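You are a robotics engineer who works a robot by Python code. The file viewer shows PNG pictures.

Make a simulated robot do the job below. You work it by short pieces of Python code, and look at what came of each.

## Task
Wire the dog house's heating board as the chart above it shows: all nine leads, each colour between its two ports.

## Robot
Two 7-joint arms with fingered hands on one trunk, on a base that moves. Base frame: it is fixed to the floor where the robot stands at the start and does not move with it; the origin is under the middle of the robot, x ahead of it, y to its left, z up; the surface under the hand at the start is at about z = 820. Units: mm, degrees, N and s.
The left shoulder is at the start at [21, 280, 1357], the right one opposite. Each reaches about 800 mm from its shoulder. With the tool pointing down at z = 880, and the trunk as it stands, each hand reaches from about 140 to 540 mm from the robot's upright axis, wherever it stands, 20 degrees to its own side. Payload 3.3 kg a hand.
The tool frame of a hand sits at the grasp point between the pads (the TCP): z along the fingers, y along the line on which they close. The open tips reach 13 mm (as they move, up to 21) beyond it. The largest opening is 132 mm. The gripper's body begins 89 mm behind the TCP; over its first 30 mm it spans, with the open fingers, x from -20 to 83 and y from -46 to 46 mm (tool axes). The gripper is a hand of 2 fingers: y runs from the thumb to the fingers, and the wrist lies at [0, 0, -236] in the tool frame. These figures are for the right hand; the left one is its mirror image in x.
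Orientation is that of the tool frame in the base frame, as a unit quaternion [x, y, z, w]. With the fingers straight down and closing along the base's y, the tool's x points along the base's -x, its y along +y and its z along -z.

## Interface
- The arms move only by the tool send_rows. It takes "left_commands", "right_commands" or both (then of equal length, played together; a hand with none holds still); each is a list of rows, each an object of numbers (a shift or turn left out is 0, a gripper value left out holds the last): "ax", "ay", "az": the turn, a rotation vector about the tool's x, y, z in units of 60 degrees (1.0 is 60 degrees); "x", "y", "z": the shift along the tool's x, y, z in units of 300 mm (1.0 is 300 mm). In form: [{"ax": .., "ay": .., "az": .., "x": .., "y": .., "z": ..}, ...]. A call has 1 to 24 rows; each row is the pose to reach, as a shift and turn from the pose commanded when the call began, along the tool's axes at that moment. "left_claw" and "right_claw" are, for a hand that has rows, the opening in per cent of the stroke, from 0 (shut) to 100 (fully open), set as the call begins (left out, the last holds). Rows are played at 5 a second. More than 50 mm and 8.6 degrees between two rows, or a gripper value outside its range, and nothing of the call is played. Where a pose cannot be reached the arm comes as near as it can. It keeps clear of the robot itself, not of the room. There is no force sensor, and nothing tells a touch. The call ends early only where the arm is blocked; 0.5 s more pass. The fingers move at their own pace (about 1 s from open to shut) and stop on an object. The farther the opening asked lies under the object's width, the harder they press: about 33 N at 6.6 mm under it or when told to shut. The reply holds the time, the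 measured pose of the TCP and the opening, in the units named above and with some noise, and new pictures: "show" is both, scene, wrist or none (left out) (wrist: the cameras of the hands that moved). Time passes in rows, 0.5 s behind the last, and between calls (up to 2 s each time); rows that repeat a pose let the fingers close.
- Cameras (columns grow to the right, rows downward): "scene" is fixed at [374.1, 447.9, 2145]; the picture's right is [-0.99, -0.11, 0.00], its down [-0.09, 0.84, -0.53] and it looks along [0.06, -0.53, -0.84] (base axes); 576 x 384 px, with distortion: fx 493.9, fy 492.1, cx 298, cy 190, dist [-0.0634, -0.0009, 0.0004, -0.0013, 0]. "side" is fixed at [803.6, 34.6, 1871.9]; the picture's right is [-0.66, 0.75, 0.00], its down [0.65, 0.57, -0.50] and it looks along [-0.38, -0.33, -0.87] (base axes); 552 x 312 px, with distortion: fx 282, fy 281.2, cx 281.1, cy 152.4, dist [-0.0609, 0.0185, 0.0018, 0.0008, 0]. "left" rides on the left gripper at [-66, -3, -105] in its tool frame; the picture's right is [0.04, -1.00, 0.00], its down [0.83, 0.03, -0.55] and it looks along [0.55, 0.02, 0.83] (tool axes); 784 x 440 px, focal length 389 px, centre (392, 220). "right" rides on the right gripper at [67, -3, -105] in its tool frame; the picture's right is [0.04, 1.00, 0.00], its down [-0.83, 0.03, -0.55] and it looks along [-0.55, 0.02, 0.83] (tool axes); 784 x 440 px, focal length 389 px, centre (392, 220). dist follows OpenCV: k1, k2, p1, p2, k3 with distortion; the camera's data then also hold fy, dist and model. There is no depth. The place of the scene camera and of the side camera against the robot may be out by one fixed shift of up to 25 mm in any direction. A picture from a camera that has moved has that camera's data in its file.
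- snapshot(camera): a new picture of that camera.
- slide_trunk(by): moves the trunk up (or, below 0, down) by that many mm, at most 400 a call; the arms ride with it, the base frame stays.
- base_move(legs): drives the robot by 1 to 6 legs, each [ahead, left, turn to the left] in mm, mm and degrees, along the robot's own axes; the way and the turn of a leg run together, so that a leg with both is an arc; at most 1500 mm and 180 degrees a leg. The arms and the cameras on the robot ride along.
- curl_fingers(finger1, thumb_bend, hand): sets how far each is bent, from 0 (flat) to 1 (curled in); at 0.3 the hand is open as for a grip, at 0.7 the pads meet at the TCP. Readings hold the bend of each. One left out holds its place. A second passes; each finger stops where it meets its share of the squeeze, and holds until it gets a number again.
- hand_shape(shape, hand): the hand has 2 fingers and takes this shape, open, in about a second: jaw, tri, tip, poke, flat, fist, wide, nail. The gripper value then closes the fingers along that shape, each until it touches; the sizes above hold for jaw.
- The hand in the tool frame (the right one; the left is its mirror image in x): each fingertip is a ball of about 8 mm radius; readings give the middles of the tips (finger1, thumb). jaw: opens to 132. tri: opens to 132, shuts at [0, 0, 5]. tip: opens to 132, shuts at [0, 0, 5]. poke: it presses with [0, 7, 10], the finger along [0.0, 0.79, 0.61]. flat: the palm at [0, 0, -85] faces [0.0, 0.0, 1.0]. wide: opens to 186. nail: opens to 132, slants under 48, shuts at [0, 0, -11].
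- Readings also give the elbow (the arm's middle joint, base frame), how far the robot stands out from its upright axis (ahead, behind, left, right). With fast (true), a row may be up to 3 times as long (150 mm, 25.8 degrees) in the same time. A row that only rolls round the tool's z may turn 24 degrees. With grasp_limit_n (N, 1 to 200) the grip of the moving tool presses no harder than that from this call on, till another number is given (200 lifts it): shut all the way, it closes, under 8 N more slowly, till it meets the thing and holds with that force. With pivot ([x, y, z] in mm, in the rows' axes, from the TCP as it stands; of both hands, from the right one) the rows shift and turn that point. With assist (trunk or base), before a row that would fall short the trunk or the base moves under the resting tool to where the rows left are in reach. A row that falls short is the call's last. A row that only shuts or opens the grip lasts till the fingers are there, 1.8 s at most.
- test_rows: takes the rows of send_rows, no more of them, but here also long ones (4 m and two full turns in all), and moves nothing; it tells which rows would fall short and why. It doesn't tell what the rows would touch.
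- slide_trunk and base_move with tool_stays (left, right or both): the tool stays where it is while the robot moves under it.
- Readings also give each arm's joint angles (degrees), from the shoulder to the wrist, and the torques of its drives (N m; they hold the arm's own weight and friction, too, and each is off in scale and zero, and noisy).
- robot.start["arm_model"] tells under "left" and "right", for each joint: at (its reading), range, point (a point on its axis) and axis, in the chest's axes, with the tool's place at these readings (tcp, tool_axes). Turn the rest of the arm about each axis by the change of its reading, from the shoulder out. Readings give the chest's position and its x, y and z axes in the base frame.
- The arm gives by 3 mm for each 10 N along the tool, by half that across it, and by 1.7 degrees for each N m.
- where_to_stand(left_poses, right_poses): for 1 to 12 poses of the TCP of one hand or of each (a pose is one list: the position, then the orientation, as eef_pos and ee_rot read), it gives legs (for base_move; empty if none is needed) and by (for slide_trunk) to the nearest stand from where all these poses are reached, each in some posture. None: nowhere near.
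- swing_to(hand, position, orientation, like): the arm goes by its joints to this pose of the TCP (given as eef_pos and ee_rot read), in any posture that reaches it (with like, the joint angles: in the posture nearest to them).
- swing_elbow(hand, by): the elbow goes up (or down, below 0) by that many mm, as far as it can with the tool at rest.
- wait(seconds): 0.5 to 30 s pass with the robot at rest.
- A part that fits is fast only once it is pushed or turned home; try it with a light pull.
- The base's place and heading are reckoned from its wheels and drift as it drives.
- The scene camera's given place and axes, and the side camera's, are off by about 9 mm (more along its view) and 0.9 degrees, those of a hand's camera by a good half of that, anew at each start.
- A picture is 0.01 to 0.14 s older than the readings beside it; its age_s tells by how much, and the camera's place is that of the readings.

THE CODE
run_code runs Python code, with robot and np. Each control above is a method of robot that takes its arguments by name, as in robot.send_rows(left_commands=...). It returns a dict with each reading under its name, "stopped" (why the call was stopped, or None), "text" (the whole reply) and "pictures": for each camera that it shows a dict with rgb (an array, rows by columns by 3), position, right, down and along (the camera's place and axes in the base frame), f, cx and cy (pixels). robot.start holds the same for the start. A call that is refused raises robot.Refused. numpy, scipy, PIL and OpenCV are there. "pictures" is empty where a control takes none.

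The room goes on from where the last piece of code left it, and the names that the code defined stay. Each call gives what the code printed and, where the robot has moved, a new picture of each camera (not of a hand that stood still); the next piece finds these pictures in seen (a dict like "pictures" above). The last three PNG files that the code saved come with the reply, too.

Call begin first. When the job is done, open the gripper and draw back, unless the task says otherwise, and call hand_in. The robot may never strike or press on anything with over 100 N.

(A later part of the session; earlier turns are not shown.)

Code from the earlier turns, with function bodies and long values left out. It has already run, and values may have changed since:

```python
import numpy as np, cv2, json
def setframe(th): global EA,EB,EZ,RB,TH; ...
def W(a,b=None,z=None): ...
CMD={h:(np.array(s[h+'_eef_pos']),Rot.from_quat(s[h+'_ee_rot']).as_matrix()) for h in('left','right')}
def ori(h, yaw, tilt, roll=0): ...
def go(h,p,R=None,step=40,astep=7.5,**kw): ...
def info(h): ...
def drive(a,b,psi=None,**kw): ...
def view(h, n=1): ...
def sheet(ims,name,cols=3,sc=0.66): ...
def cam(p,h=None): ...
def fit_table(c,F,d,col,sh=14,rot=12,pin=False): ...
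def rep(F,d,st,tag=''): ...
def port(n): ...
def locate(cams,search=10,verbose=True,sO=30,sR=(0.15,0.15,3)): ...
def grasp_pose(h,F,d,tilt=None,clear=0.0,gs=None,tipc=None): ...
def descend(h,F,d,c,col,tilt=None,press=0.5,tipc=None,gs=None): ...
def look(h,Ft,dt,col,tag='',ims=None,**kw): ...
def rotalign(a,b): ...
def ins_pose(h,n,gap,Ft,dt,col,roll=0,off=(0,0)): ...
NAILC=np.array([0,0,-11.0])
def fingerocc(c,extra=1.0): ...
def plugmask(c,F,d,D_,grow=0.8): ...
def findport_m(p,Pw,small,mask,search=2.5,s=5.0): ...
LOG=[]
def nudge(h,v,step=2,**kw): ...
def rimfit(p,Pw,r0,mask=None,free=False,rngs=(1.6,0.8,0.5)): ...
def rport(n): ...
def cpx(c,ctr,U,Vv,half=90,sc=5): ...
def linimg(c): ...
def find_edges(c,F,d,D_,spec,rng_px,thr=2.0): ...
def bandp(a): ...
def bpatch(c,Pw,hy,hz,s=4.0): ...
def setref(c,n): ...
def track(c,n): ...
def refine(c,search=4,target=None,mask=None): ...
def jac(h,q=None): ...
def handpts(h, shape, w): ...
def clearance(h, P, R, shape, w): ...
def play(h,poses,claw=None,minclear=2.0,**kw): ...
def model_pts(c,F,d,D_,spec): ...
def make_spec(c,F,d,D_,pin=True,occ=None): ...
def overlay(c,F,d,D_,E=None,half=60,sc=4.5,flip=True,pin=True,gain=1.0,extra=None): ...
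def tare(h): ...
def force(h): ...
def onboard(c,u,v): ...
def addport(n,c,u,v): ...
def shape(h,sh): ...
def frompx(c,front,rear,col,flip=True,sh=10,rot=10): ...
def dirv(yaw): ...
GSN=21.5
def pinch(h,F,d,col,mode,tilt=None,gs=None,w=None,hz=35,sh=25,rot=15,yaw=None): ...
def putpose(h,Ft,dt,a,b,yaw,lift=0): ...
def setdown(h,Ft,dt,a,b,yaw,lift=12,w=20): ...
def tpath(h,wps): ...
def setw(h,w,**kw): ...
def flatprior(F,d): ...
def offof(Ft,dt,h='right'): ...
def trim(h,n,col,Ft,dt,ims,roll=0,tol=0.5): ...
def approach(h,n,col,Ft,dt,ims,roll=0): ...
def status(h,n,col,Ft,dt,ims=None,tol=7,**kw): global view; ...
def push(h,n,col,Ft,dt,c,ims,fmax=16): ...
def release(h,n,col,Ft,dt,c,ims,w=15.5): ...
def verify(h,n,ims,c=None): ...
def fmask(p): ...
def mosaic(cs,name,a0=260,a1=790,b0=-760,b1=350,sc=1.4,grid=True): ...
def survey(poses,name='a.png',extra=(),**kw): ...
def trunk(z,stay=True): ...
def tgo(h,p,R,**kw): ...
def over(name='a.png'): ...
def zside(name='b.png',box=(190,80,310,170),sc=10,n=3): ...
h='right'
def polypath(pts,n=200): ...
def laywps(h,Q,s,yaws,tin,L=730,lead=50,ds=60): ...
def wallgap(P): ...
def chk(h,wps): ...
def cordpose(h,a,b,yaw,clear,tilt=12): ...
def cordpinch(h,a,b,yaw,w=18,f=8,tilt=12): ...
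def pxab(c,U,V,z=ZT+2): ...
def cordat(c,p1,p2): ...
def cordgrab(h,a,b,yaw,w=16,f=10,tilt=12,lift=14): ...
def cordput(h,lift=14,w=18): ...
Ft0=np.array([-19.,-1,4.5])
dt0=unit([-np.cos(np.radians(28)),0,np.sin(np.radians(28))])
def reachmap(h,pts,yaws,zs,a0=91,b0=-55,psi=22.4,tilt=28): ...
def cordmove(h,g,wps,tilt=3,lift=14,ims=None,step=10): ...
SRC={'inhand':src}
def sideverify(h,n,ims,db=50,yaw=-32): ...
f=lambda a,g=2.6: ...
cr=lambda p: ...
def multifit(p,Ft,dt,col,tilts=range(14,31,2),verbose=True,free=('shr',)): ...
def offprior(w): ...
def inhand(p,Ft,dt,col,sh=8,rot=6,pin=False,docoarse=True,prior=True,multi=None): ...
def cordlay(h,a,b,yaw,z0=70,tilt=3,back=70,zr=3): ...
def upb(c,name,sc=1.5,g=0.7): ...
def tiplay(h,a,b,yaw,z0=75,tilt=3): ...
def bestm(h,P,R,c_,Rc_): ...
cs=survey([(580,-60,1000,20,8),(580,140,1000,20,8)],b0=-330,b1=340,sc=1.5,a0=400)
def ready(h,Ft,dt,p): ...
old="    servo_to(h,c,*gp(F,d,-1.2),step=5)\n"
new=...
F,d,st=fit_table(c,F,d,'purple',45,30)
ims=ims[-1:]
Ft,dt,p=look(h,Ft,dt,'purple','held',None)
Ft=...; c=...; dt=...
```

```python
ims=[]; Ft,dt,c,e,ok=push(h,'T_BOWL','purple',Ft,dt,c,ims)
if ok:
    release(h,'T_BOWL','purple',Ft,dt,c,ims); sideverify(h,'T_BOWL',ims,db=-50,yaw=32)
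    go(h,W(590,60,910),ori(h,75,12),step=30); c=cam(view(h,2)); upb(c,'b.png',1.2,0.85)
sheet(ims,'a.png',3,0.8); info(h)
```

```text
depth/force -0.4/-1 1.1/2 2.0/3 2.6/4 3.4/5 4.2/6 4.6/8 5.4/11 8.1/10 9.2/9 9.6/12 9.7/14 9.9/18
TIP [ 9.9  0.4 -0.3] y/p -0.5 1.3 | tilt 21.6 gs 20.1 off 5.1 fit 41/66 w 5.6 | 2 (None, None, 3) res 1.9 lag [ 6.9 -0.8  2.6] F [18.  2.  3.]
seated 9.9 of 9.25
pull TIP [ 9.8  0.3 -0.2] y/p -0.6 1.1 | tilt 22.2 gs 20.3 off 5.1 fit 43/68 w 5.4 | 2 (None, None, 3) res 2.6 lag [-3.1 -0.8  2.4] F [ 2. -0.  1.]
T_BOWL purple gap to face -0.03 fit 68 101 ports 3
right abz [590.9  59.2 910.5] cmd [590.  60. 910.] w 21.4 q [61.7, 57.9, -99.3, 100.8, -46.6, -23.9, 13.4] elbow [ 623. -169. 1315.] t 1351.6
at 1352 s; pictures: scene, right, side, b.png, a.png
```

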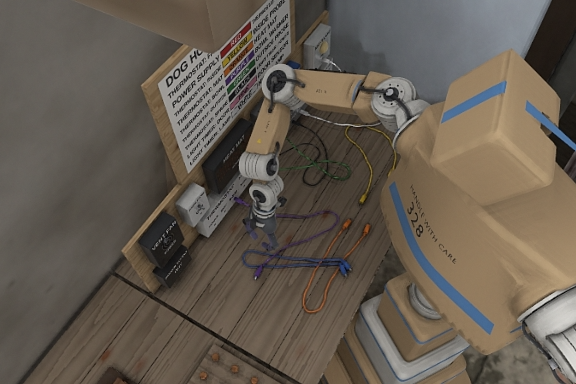

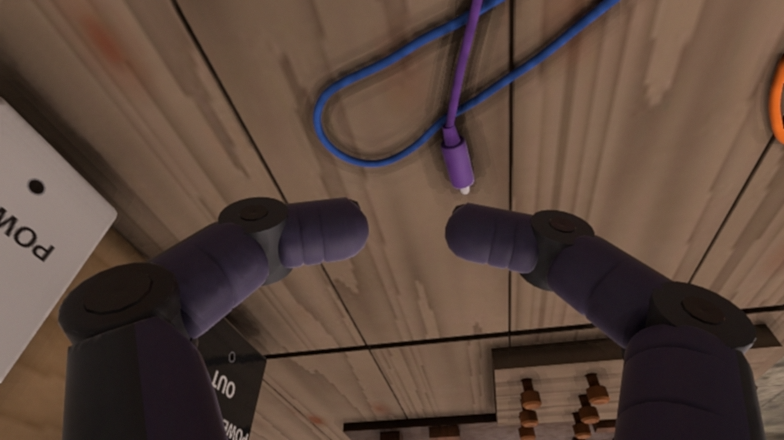

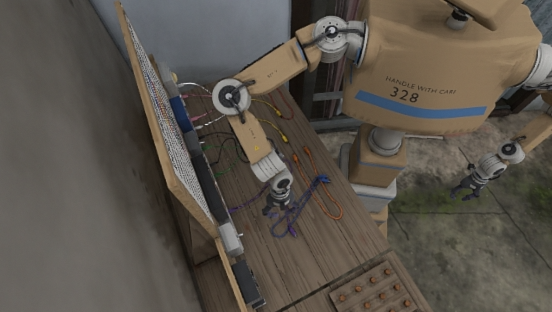

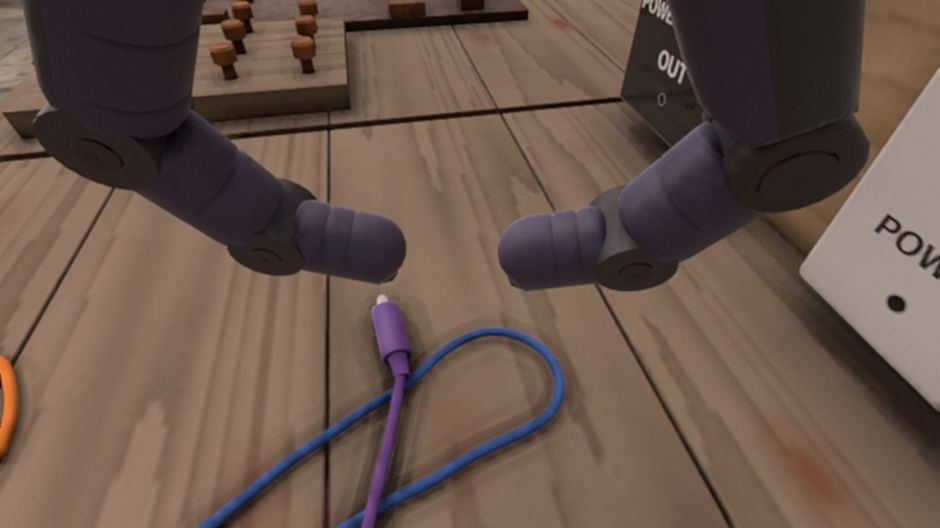

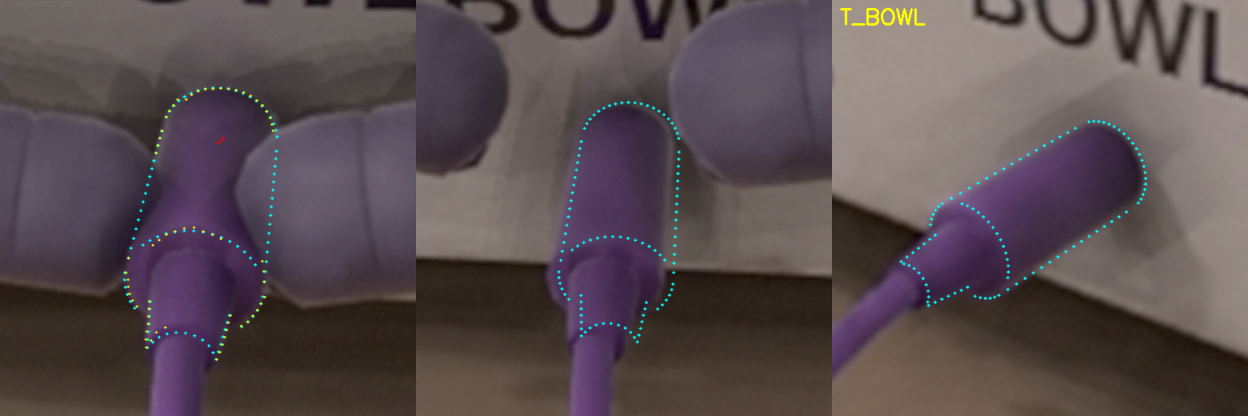

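```python
F,d=frompx(c,(462,181),(453,147),'purple',flip=False)
Ft,dt,ims=pinch(h,F,d,'purple','nail',forces=(14,)); ims=ims[-2:]
go(h,W(560,90,880),ori(h,85,28),step=15); go(h,W(575,60,930),ori(h,65,30),step=18)
drive(90,-58,55); drive(90,-58,25); info(h)
Ft,dt,p=look(h,Ft,dt,'purple','held',ims); sheet(ims,'a.png',3,0.7)
```

```text
purple F [569.  124.  825.5] yaw 96.1 pitch -1.1 n 97 inl 80 med 0.20
hover F [568.5 123.6 825.9] yaw 96.1 pitch -0.3 n 101 inl 74 med 0.21
near F [568.8 125.6 825.6] yaw 96.2 pitch 0.1 n 100 inl 76 med 0.18
down: along 0.6 side -1.3 up 3.4 z 829.3 lag 0.9 F [ 0.  0. -1.]
held (w0 7.5) Ft [-17.75  -2.19   3.25] tilt 26.4 side -3.1 gs 22.2 off [2.1 0.7 4.3] n 70 inl 47 med 0.26 w 5.6
base [ 92. -61.] 54.8 [354.0, 301.0, 570.0, 605.0]
base [ 93. -59.] 24.7 [351.0, 299.0, 568.0, 606.0]
right abz [ 538.8 -229.   928.3] cmd [ 538.8 -229.   928.3] w 5.6 q [45.9, 68.0, -98.2, 115.9, -11.1, -41.7, 2.5] elbow [ 413. -502. 1307.] t 1366.3
held Ft [-18.07  -2.13   2.23] tilt 23.4 side -2.7 gs 21.8 off [1.9 0.6 4.5] n 67 inl 45 med 0.29 w 5.6
at 1367 s; pictures: scene, right, left, side, a.png
```

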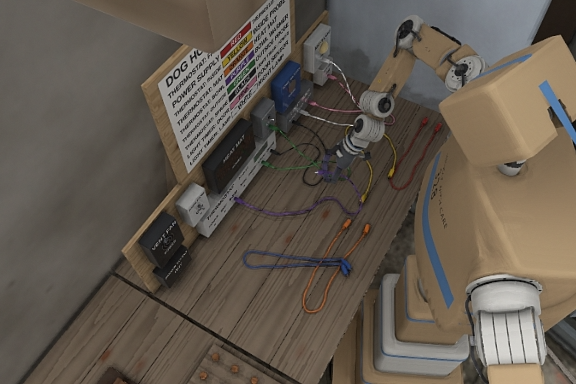

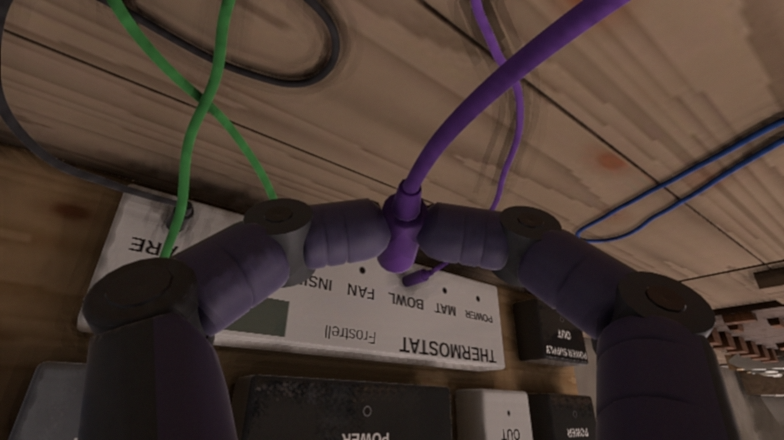

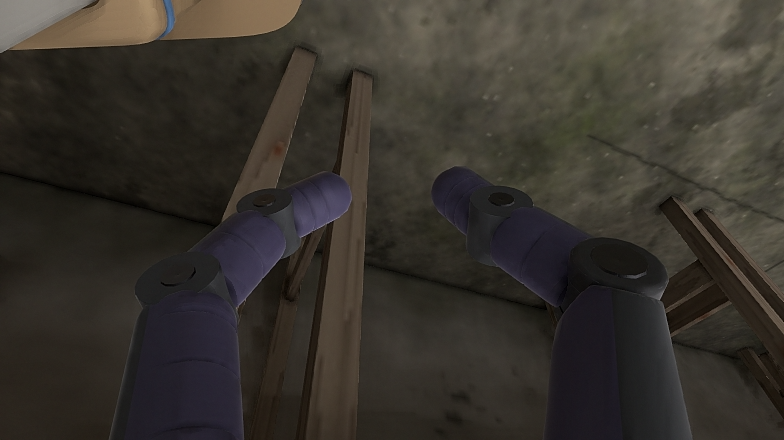

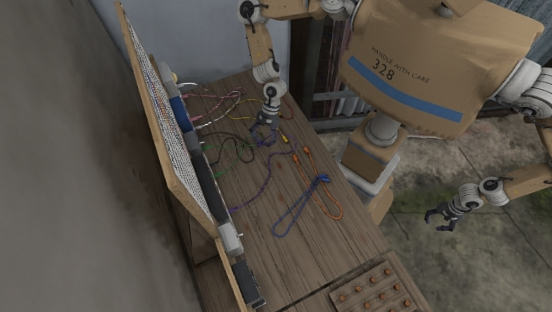

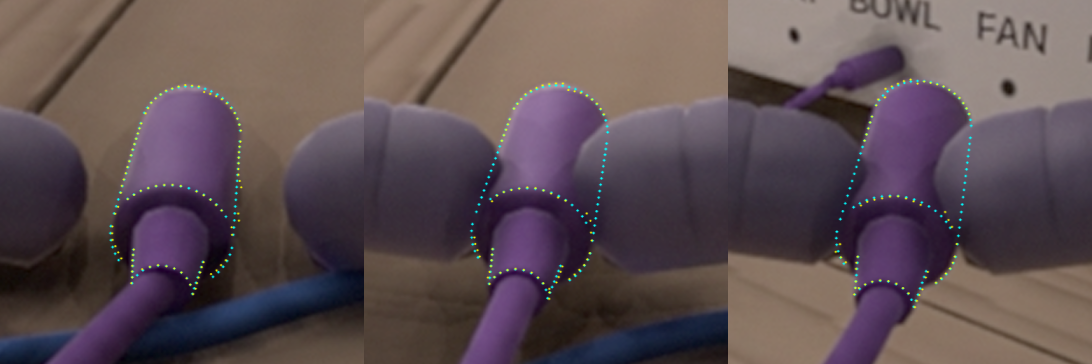

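```python
wps=[(W(510,-330,920),ori(h,25,24)),(W(495,-370,885),ori(h,15,22))]; chk(h,wps)
for P,R in wps: go(h,P,R,step=18,astep=6)
c=cam(view(h,2)); upb(c,'a.png',1.2,0.8); mosaic([c],'b.png',a0=400,a1=700,b0=-560,b1=-180,sc=2)
```

```text
[ 510. -330.  920.] e 0.0 m 27 [ 38.  80. -96. 116.  -9. -35.   6.] elbow [ 378. -538. 1343.] wall 233 406
[ 495. -370.  885.] e 0.0 m 33 [ 30.  78. -96. 110.  -3. -35.  12.] elbow [ 373. -537. 1330.] wall 232 381
every row is in reach
at 1370 s; pictures: scene, right, side, a.png, b.png
```

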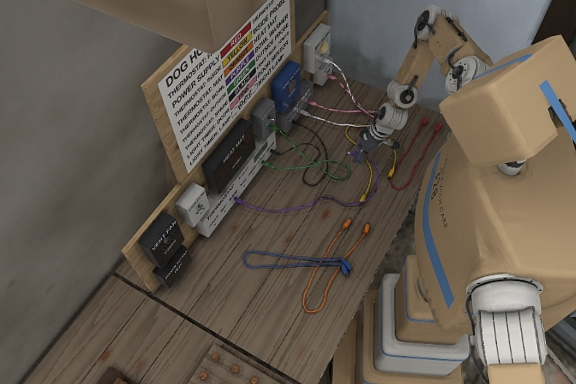

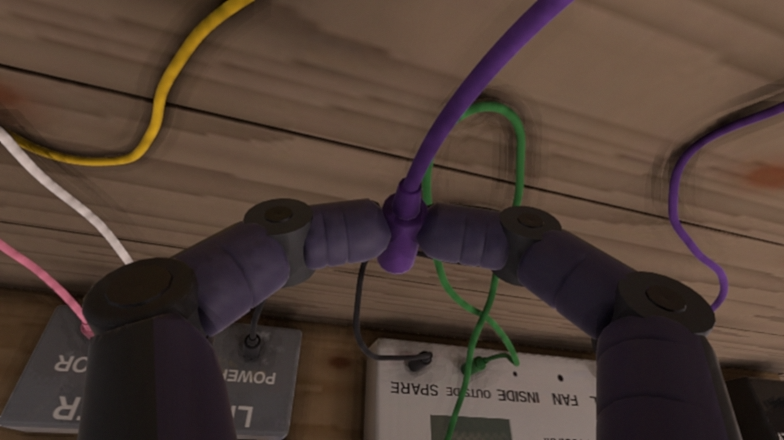

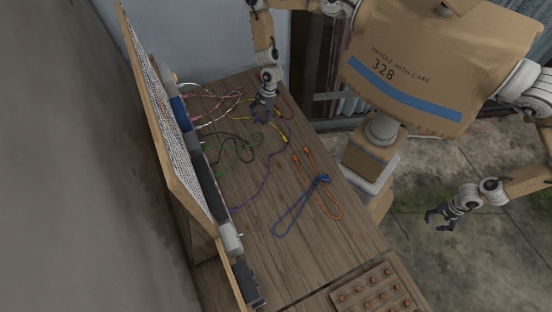

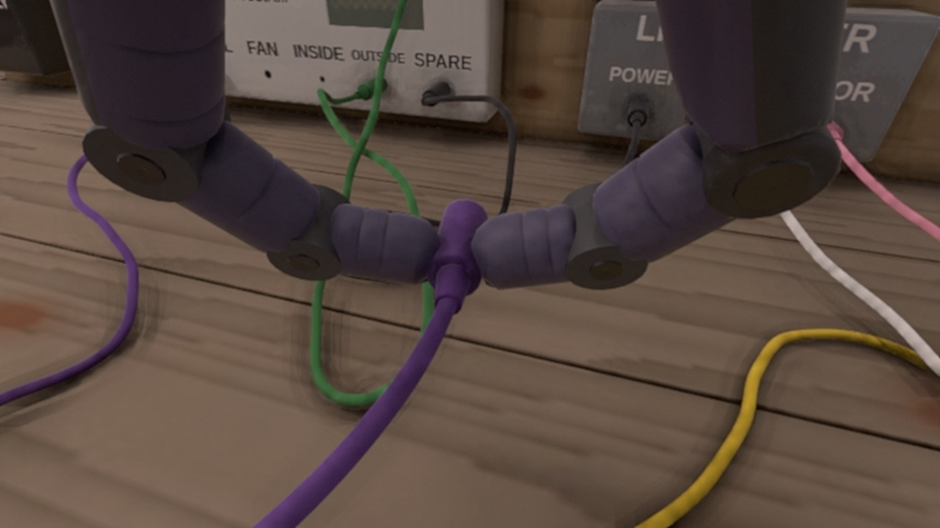

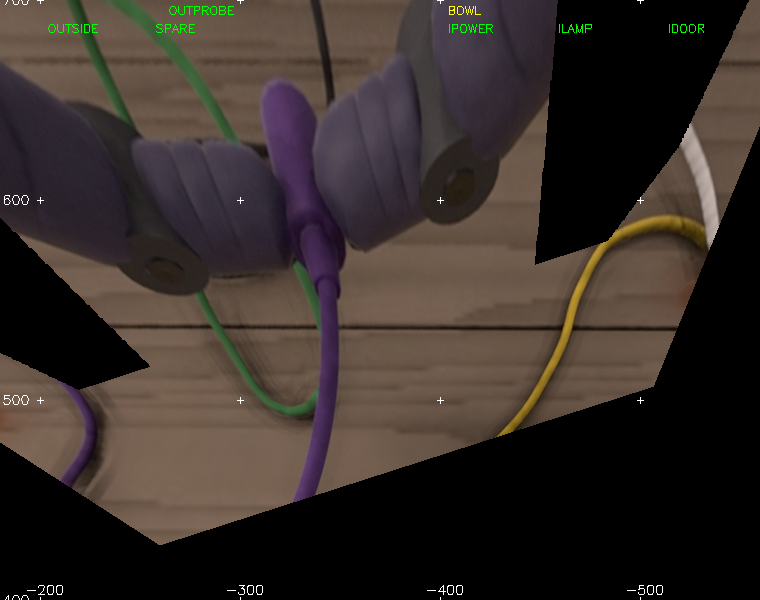

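```python
F,d,c=setdown(h,Ft,dt,545,-400,-15)
upb(c,'b.png',1.0); F,d,st=fit_table(c,F,d,'purple',55,35); rep(F,d,st)
```

```text
F [ 563.2 -382.8  825.6] yaw -11.8 pitch -1.4 n 31 inl 18 med 0.35
at 1376 s; pictures: scene, right, side, b.png
```

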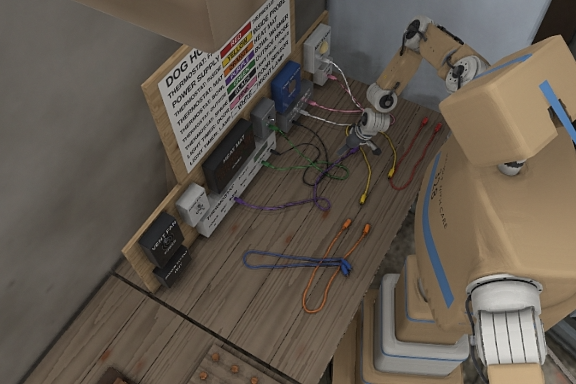

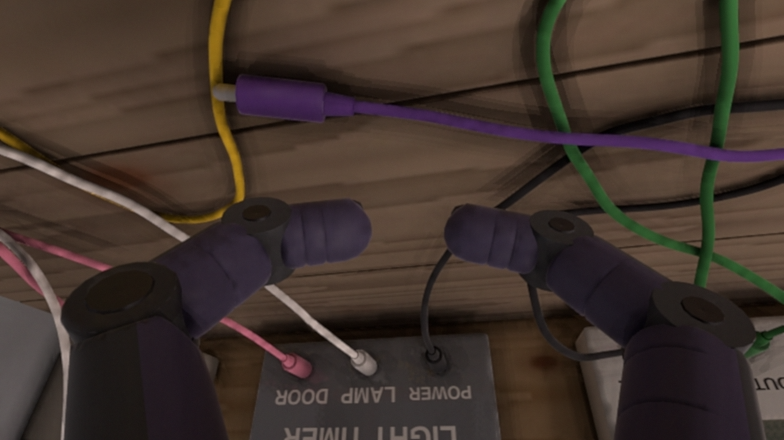

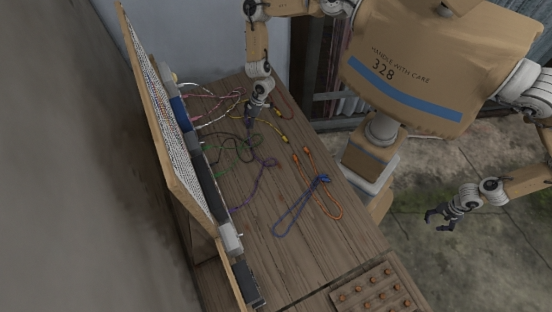

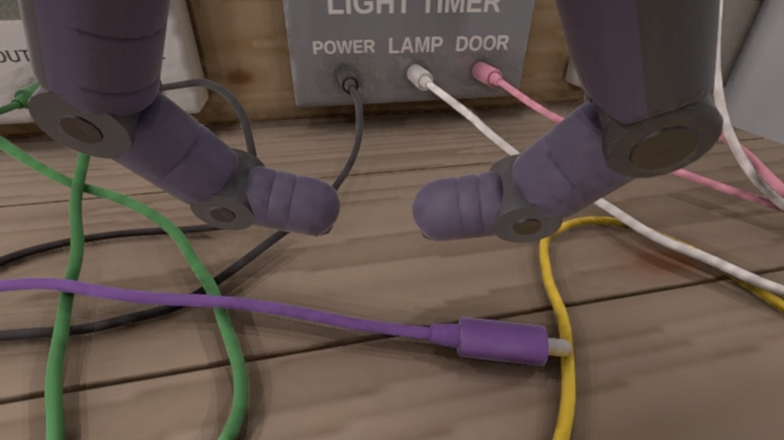

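```python
F,d=frompx(c,(238,96),(325,103),'purple',flip=False)
G,R=grasp_pose(h,F,d,28,0,gs=GSN,tipc=NAILC)
chk(h,[(W(530,-420,890),ori(h,-70,24)),(G+EZ*35,R),(G,R),(W(540,-440,880),ori(h,-85,28)),(W(600,-430,950),ori(h,-40,30)),(W(680,-410,995),ori(h,0,28)),ins_pose(h,'BOWL',-9,Ft0,dt0,'purple')])
```

```text
purple F [ 516.4 -448.9  826. ] yaw -109.7 pitch -1.1 n 81 inl 71 med 0.18
[ 530. -420.  890.] e 0.0 m 11 [ 38.  59. -73.  91. -73. -45. 123.] elbow [ 421. -468. 1274.] wall 311 465
[ 522. -433.  856.] e 0.0 m 5 [ 42.  44. -72.  54. -79. -34. 143.] elbow [ 442. -401. 1242.] wall 382 481
[ 522. -433.  821.] e 0.0 m 13 [ 41.  38. -73.  41. -70. -33. 134.] elbow [ 438. -376. 1224.] wall 405 481
[ 540. -440.  880.] e 0.0 m 7 [ 41.  53. -74.  75. -77. -42. 132.] elbow [ 434. -440. 1261.] wall 342 473
[ 600. -430.  950.] e 0.0 m 24 [ 47.  70. -81. 101. -59. -49.  88.] elbow [ 416. -502. 1324.] wall 278 444
[ 680. -410.  995.] e 0.0 m 44 [ 51.  79. -78.  94. -39. -24.  29.] elbow [ 399. -527. 1359.] wall 249 405
[ 738. -414.  979.] e 0.0 m 43 [ 54.  68. -77.  72. -41. -16.  20.] elbow [ 431. -491. 1333.] wall 292 417
every row is in reach
at 1376 s; pictures: scene, side
```

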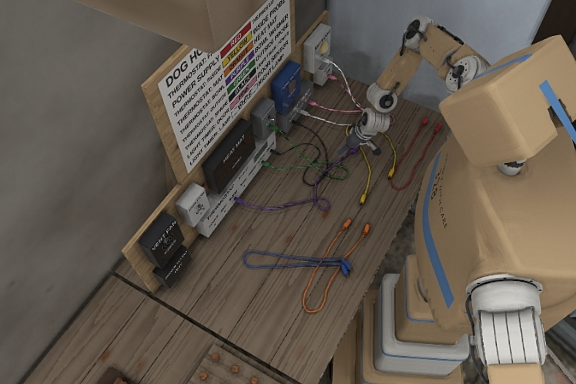

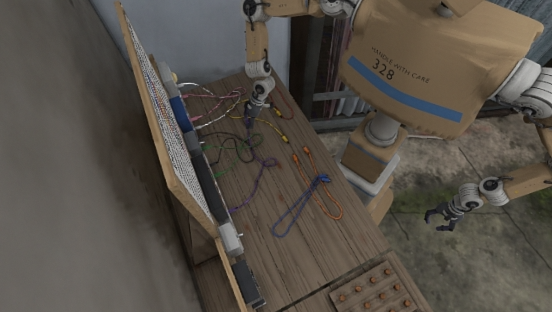

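```python
locate([c,cam(LOG[-1]) ][:1]+[]) if False else None
c0=c
go(h,W(530,-420,890),ori(h,-70,24),step=25,astep=7)
Ft,dt,ims=pinch(h,F,d,'purple','nail'); ims=ims[-2:]
for P,R in [(W(540,-440,870),ori(h,-90,28)),(W(590,-420,930),ori(h,-45,32)),(W(650,-400,985),ori(h,-5,30))]: go(h,P,R,step=20,astep=7)
c1=cam(view(h,2)); locate([c1],sR=(0.05,0.05,0.3))
go(h,W(685,-412,990),ori(h,0,28),step=20)
Ft,dt,p=look(h,Ft,dt,'purple','held',ims)
if ready(h,Ft,dt,p): Ft,dt,c,e=approach(h,'BOWL','purple',Ft,dt,ims)
sheet(ims,'a.png',5,0.6); info(h)
```

```text
hover F [ 517.6 -449.1  826.3] yaw -108.6 pitch -0.0 n 94 inl 78 med 0.14
near F [ 518.4 -447.3  825.4] yaw -108.7 pitch -1.0 n 86 inl 68 med 0.14
down: along -3.1 side -1.4 up 3.1 z 830.0 lag -2.9 F [ 1. -0. -4.]
held (w0 10.5) Ft [-19.27  -0.82   5.7 ] tilt 30.6 side -0.3 gs 25.0 off [2.3 0.2 3.9] n 52 inl 34 med 0.30 w 7.7
locate [2] shift [-2.2  1.1 -0.6] rot [-0.    0.    0.02] max res 0.1 O [ 754.5 -267.8  863. ]
held Ft [-20.48  -1.24   3.34] tilt 23.6 side -1.1 gs 24.5 off [1.9 0.1 4.5] n 68 inl 53 med 0.21 w 6.6
 TIP [-28.   -0.1  -1.1] y/p -0.7 1.2 | tilt 22.7 gs 24.3 off 5.0 fit 47/66 w 6.3 | 1 (0.98, 48, 0) res 1.7 lag [ 1.9 -0.2  1.6] F [-0.  0. -1.]
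 TIP [-21.6   1.2   1.6] y/p 0.4 -0.2 | tilt 22.7 gs 24.3 off 5.0 fit 45/66 w 6.3 | 1 (0.97, 48, 0) res 0.5 lag [ 2.5 -1.3 -0.2] F [ 0.  0. -1.]
 TIP [-7.4  0.3 -1.2] y/p 0.2 -0.6 | tilt 22.9 gs 24.5 off 4.9 fit 43/63 w 6.3 | 0 (0.92, 22, 3) res 2.1 lag [ 2.1 -1.5  0.8] F [-0.  0.  0.]
 TIP [-3.1 -0.9 -0.5] y/p -0.4 -0.1 | tilt 22.5 gs 24.3 off 5.1 fit 47/63 w 6.3 | 0 (None, 19, 3) res 1.1 lag [ 1.6 -0.6  0.8] F [ 0.  0. -0.]
 TIP [-2.4 -0.9  1.1] y/p -0.4 0.0 | tilt 22.4 gs 24.2 off 5.1 fit 44/65 w 6.3 | 0 (None, None, 3) res 1.4 lag [ 1.8 -0.3 -0.6] F [ 0.  1. -0.]
 TIP [-2.3 -0.6  0.2] y/p -0.4 0.0 | tilt 22.4 gs 24.3 off 5.1 fit 46/65 w 6.3 | 0 (None, None, 3) res 0.5 lag [ 2.1 -0.2 -0. ] F [-1.  0.  1.]
 TIP [-1.5  0.2  0.4] y/p -0.4 -0.2 | tilt 22.5 gs 24.3 off 5.0 fit 47/62 w 6.3 | 0 (None, None, 3) res 0.7 lag [ 1.6 -0.8 -0.4] F [-0.  1.  1.]
right abz [ 724.4 -413.1  978.7] cmd [ 725.9 -413.3  978.1] w 6.3 q [61.6, 68.0, -84.0, 71.4, -46.9, -12.2, 22.5] elbow [ 439. -495. 1345.] t 1406.8
at 1407 s; pictures: scene, right, side, a.png
```

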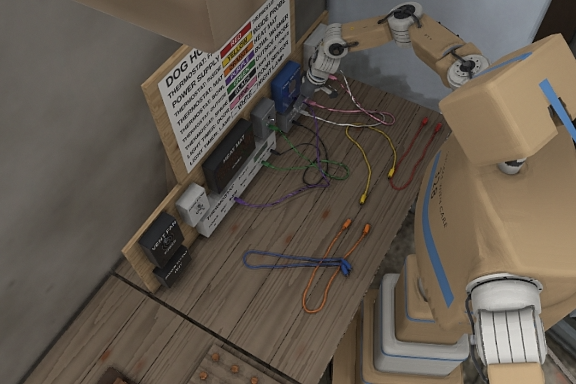

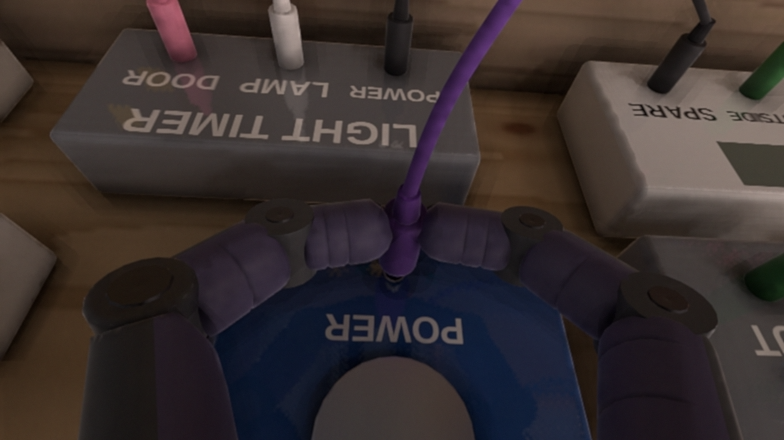

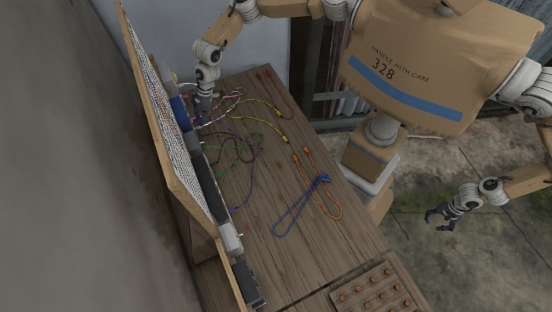

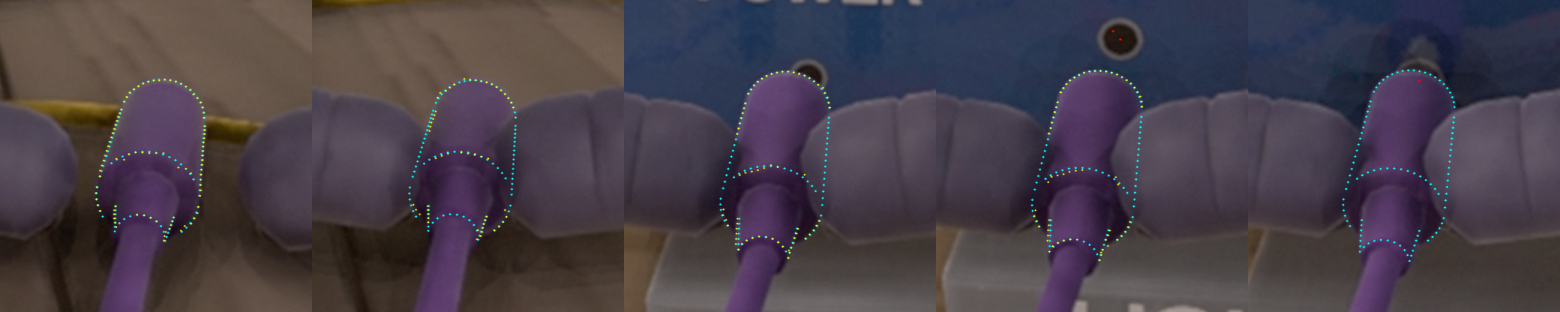

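```python
ims=[]; Ft,dt,c,e,ok=push(h,'BOWL','purple',Ft,dt,c,ims)
if ok:
    release(h,'BOWL','purple',Ft,dt,c,ims,up2=(-18,0,12)); go(h,CMD[h][0]+W(0,0,10),step=15); sideverify(h,'BOWL',ims,db=-50,yaw=32)
sheet(ims,'a.png',3,0.8); info(h)
```

```text
depth/force -1.5/1 0.3/2 1.0/2 2.3/5 3.3/6 3.3/6 4.4/9 5.7/10 8.0/9 9.1/9 9.4/11 9.6/14 9.8/18
TIP [ 9.8 -0.2  0.8] y/p -0.8 2.7 | tilt 19.4 gs 23.7 off 5.4 fit 51/69 w 5.5 | 0 (None, None, 3) res 1.2 lag [10.1 -0.5  0.5] F [18.  1.  1.]
seated 9.8 of 9.25
pull TIP [ 9.8 -0.1  0.7] y/p -0.9 2.5 | tilt 19.9 gs 24.1 off 5.7 fit 44/64 w 4.6 | 0 (None, None, 3) res 1.2 lag [ 0.3 -0.7  0.2] F [-2.  2. -0.]
BOWL purple gap to face 0.58 fit 75 94 ports 3
right abz [ 687.  -463.  1016.5] cmd [ 688.  -463.7 1016.8] w 19.9 q [58.1, 83.9, -82.8, 75.9, -40.7, 9.1, -12.6] elbow [ 389. -544. 1378.] t 1433.5
at 1434 s; pictures: scene, right, side, a.png
```

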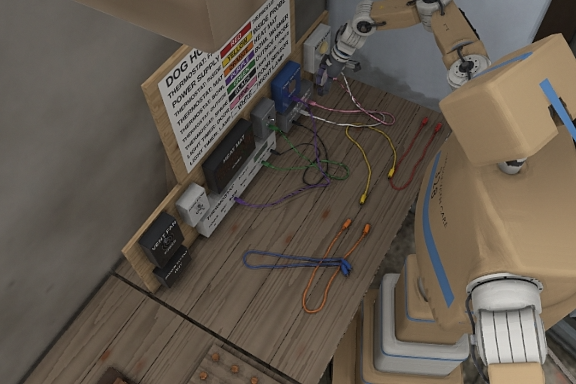

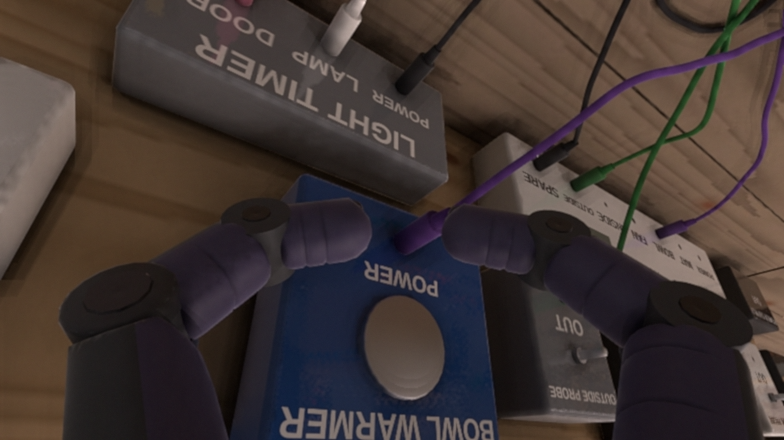

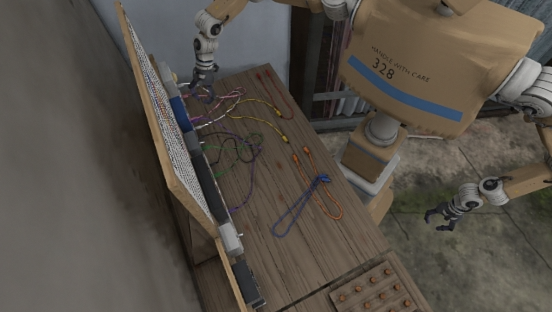

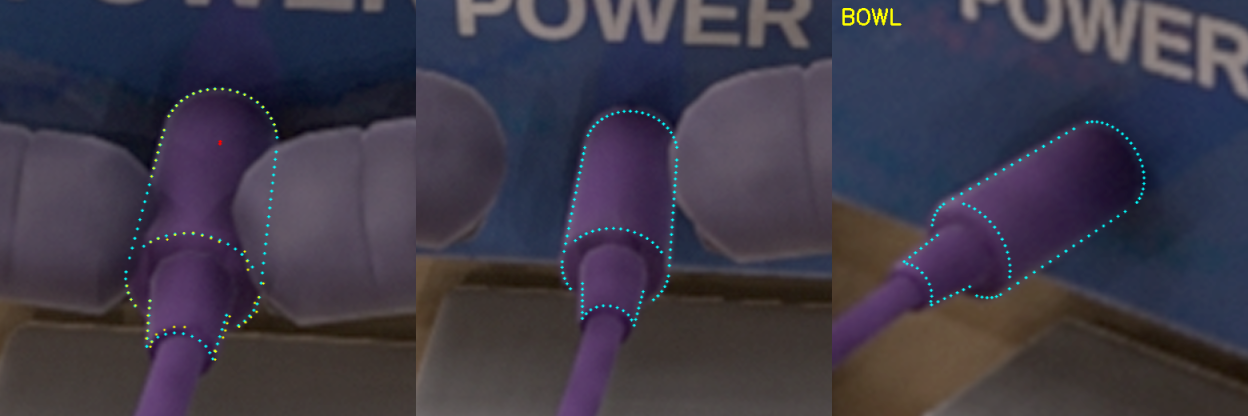

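```python
go(h,W(580,-400,1020),ori(h,45,20),step=30); go(h,W(440,-310,910),ori(h,90,15),step=30); c=cam(view(h,2)); upb(c,'a.png',1.0,0.85)
F,d,st=fit_table(c,W(412,-255,826),dirv(92),'yellow',45,25); rep(F,d,st)
G,R=grasp_pose(h,F,d,28,0,gs=GSN,tipc=NAILC); chk(h,[(G+EZ*35,R),(G,R),(W(450,-230,890),ori(h,70,28)),(W(560,-160,910),ori(h,20,30)),(W(680,-158,885),ori(h,0,28))])
```

```text
F [ 410.6 -253.1  825.9] yaw 97.6 pitch 0.3 n 97 inl 91 med 0.20
[ 413. -269.  856.] e 0.0 m 44 [ 34.  69. -98.  99. -14.  -1. -60.] elbow [ 392. -512. 1296.] wall 262 399
[ 413. -269.  821.] e 0.0 m 49 [ 30.  64. -97.  90. -11.   2. -62.] elbow [ 391. -496. 1269.] wall 277 399
[ 450. -230.  890.] e 0.0 m 32 [ 27.  70. -87. 112. -10. -21. -36.] elbow [ 384. -517. 1294.] wall 254 439
[ 560. -160.  910.] e 0.0 m 38 [ 30.  49. -70. 105. -29. -57.  15.] elbow [ 411. -436. 1227.] wall 340 578
[ 680. -158.  885.] e 0.0 m 47 [ 40.  32. -60.  68. -37. -51.  19.] elbow [ 438. -348. 1214.] wall 432 649
every row is in reach
at 1438 s; pictures: scene, right, side, a.png
```

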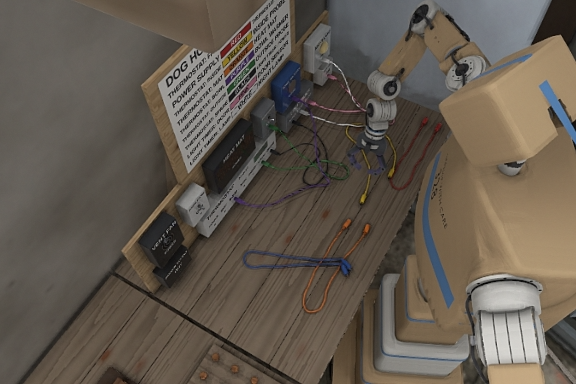

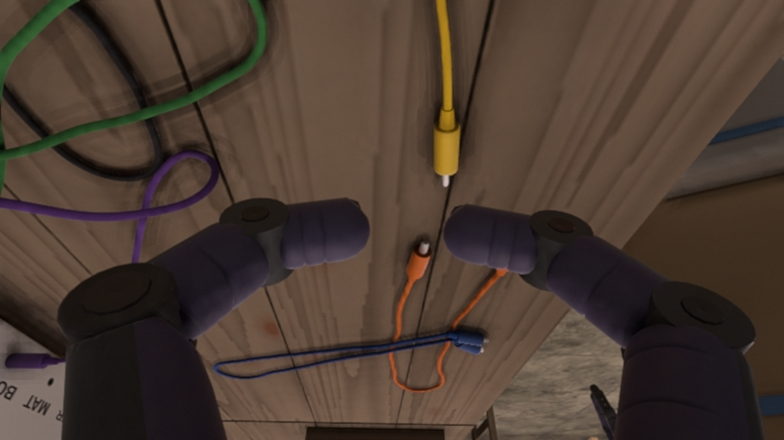

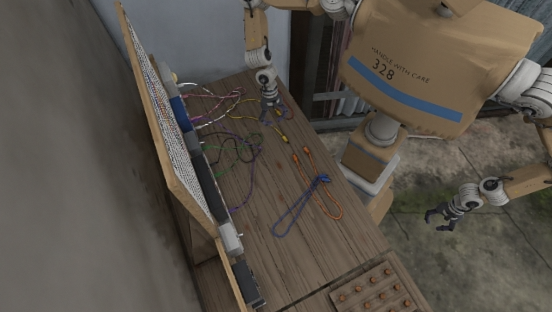

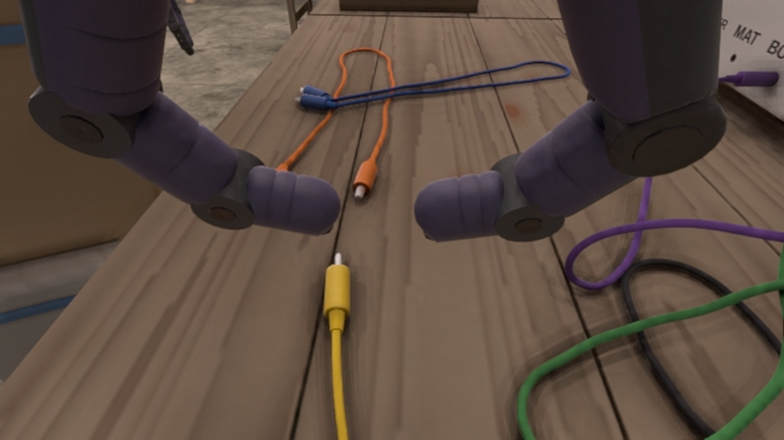

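```python
Ft,dt,ims=pinch(h,F,d,'yellow','nail'); ims=ims[-1:]
for P,R in [(W(430,-220,870),ori(h,88,28)),(W(510,-70,900),ori(h,65,28)),(W(610,-90,915),ori(h,25,30))]: go(h,P,R,step=22,astep=7)
c1=cam(view(h,2)); locate([c1],sR=(0.05,0.05,0.3))
go(h,W(685,-158,885),ori(h,0,28),step=20,astep=7)
Ft,dt,p=look(h,Ft,dt,'yellow','held',ims)
if ready(h,Ft,dt,p): Ft,dt,c,e=approach(h,'T_INSIDE','yellow',Ft,dt,ims)
sheet(ims,'a.png',4,0.75); info(h)
```

```text
hover F [ 410.6 -254.2  825.5] yaw 97.3 pitch 0.3 n 103 inl 96 med 0.19
near F [ 410.2 -253.8  825.2] yaw 97.4 pitch 0.1 n 100 inl 83 med 0.19
down: along -1.9 side -1.6 up 4.1 z 829.7 lag -1.0 F [-0.  0. -2.]
held (w0 9.7) Ft [-18.77  -0.9    4.06] tilt 27.6 side -0.0 gs 23.6 off [ 2.1 -0.3  4.1] n 69 inl 56 med 0.13 w 7.3
locate [2] shift [1.6 0.2 1.3] rot [-0.01 -0.    0.08] max res 0.3 O [ 756.  -267.6  864.2]
held Ft [-18.81  -1.2    3.66] tilt 25.8 side -0.3 gs 23.3 off [ 2.1 -0.2  4.4] n 60 inl 47 med 0.20 w 6.6
 TIP [-26.    0.5   2.4] y/p -0.6 0.8 | tilt 25.2 gs 23.4 off 5.2 fit 42/64 w 6.1 | 3 (0.99, 41, 0) res 1.2 lag [ 0.2 -0.7 -2.2] F [-0.  0.  1.]
 TIP [-21.3  -0.4  -0.4] y/p 0.2 -0.0 | tilt 25.1 gs 23.3 off 5.2 fit 39/63 w 6.1 | 3 (0.98, 48, 0) res 1.7 lag [ 0.4 -0.3 -1.7] F [ 1.  0. -1.]
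 TIP [-7.3  1.2 -0.4] y/p 0.1 0.1 | tilt 25.0 gs 23.2 off 5.1 fit 50/63 w 6.1 | 1 (0.97, 35, 3) res 1.2 lag [-0.3 -1.6 -1.2] F [ 1.  0. -1.]
 TIP [-4.   0.8 -0. ] y/p -0.1 0.2 | tilt 25.0 gs 23.2 off 5.1 fit 50/62 w 6.1 | 0 (0.94, 26, 3) res 2.3 lag [ 0.1 -1.9 -1.3] F [ 0.  0. -0.]
 TIP [-4.2  0.8 -0.1] y/p -0.1 0.3 | tilt 24.9 gs 23.2 off 5.2 fit 51/61 w 6.1 | 0 (0.95, 27, 3) res 2.3 lag [ 1.3 -2.3 -1.2] F [0. 0. 0.]
 TIP [-2.   0.6 -0.3] y/p 0.1 0.2 | tilt 24.9 gs 23.2 off 5.1 fit 51/63 w 6.1 | 0 (0.93, 21, 3) res 1.6 lag [ 0.1 -2.3 -1. ] F [1. 0. 0.]
 TIP [-2.   0.5 -0.3] y/p 0.1 0.2 | tilt 25.0 gs 23.2 off 5.1 fit 51/65 w 6.1 | 0 (0.92, 20, 3) res 1.7 lag [ 0.1 -2.4 -0.9] F [ 1.  0. -2.]
right abz [ 721.7 -159.5  858.7] cmd [ 722.4 -160.3  858.6] w 6.1 q [50.8, 23.1, -72.0, 40.2, -35.8, -31.9, 17.5] elbow [ 461. -293. 1234.] t 1467.2
at 1467 s; pictures: scene, right, side, a.png
```

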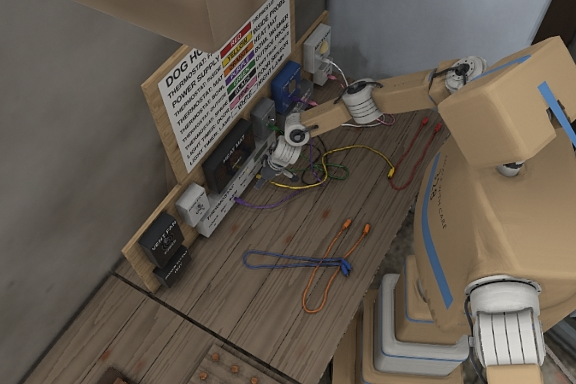

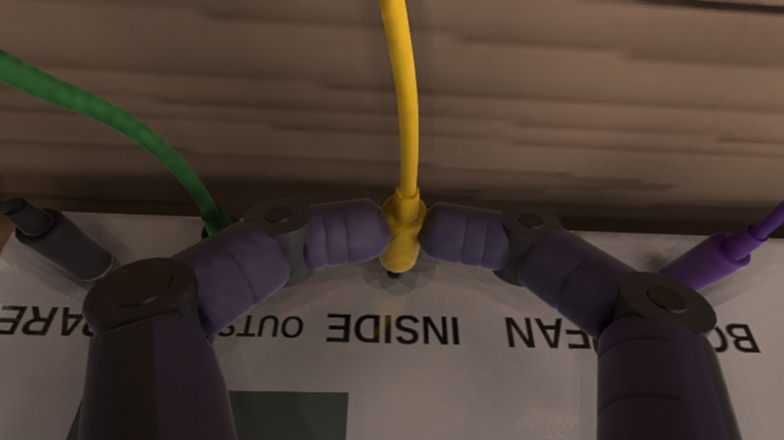

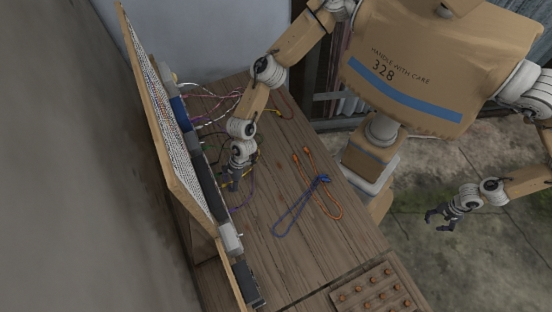

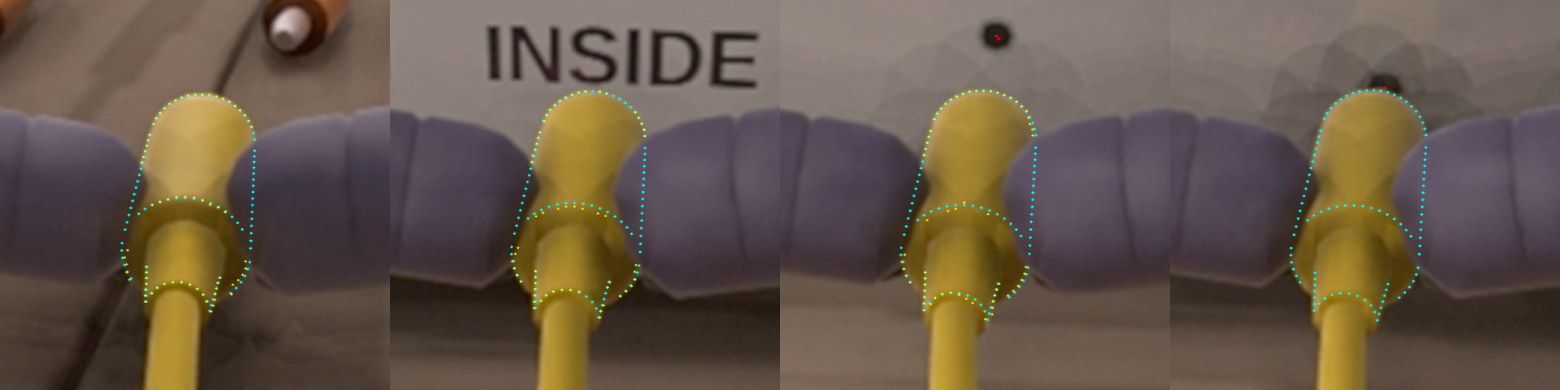

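```python
ims=[]; Ft,dt,c,e,ok=push(h,'T_INSIDE','yellow',Ft,dt,c,ims)
if ok:
    release(h,'T_INSIDE','yellow',Ft,dt,c,ims); sideverify(h,'T_INSIDE',ims,db=50,yaw=-25)
    go(h,W(560,-80,940),ori(h,50,15),step=30); go(h,W(430,-40,930),ori(h,110,3),step=30); c=cam(view(h,2)); upb(c,'b.png',1.5,0.85)
sheet(ims,'a.png',3,0.8); info(h)
```

```text
depth/force -1.3/-1 0.8/0 1.8/1 3.3/2 3.6/3 5.3/2 7.3/3 8.0/6 8.8/8 9.1/10 12.8/7 13.3/11 13.7/15 14.0/17
TIP [14.  -0.2  0.5] y/p -1.2 3.2 | tilt 21.8 gs 22.4 off 5.6 fit 49/69 w 5.5 | 0 (None, None, 3) res 1.2 lag [ 5.8 -2.3 -0.3] F [17.  4. -2.]
seated 14.0 of 13.15
pull TIP [13.9 -0.2  0.5] y/p -1.4 2.2 | tilt 22.9 gs 22.8 off 5.9 fit 56/69 w 4.7 | 0 (None, None, 3) res 1.3 lag [-1.1 -2.4 -1.2] F [-2.  2.  1.]
T_INSIDE yellow gap to face 0.17 fit 77 89 ports 2
right abz [430.1 -38.  930.1] cmd [430. -40. 930.] w 19.5 q [68.9, 15.1, -101.1, 92.3, -70.9, -20.6, -10.5] elbow [ 486. -238. 1295.] t 1501.8
at 1502 s; pictures: scene, right, side, b.png, a.png
```

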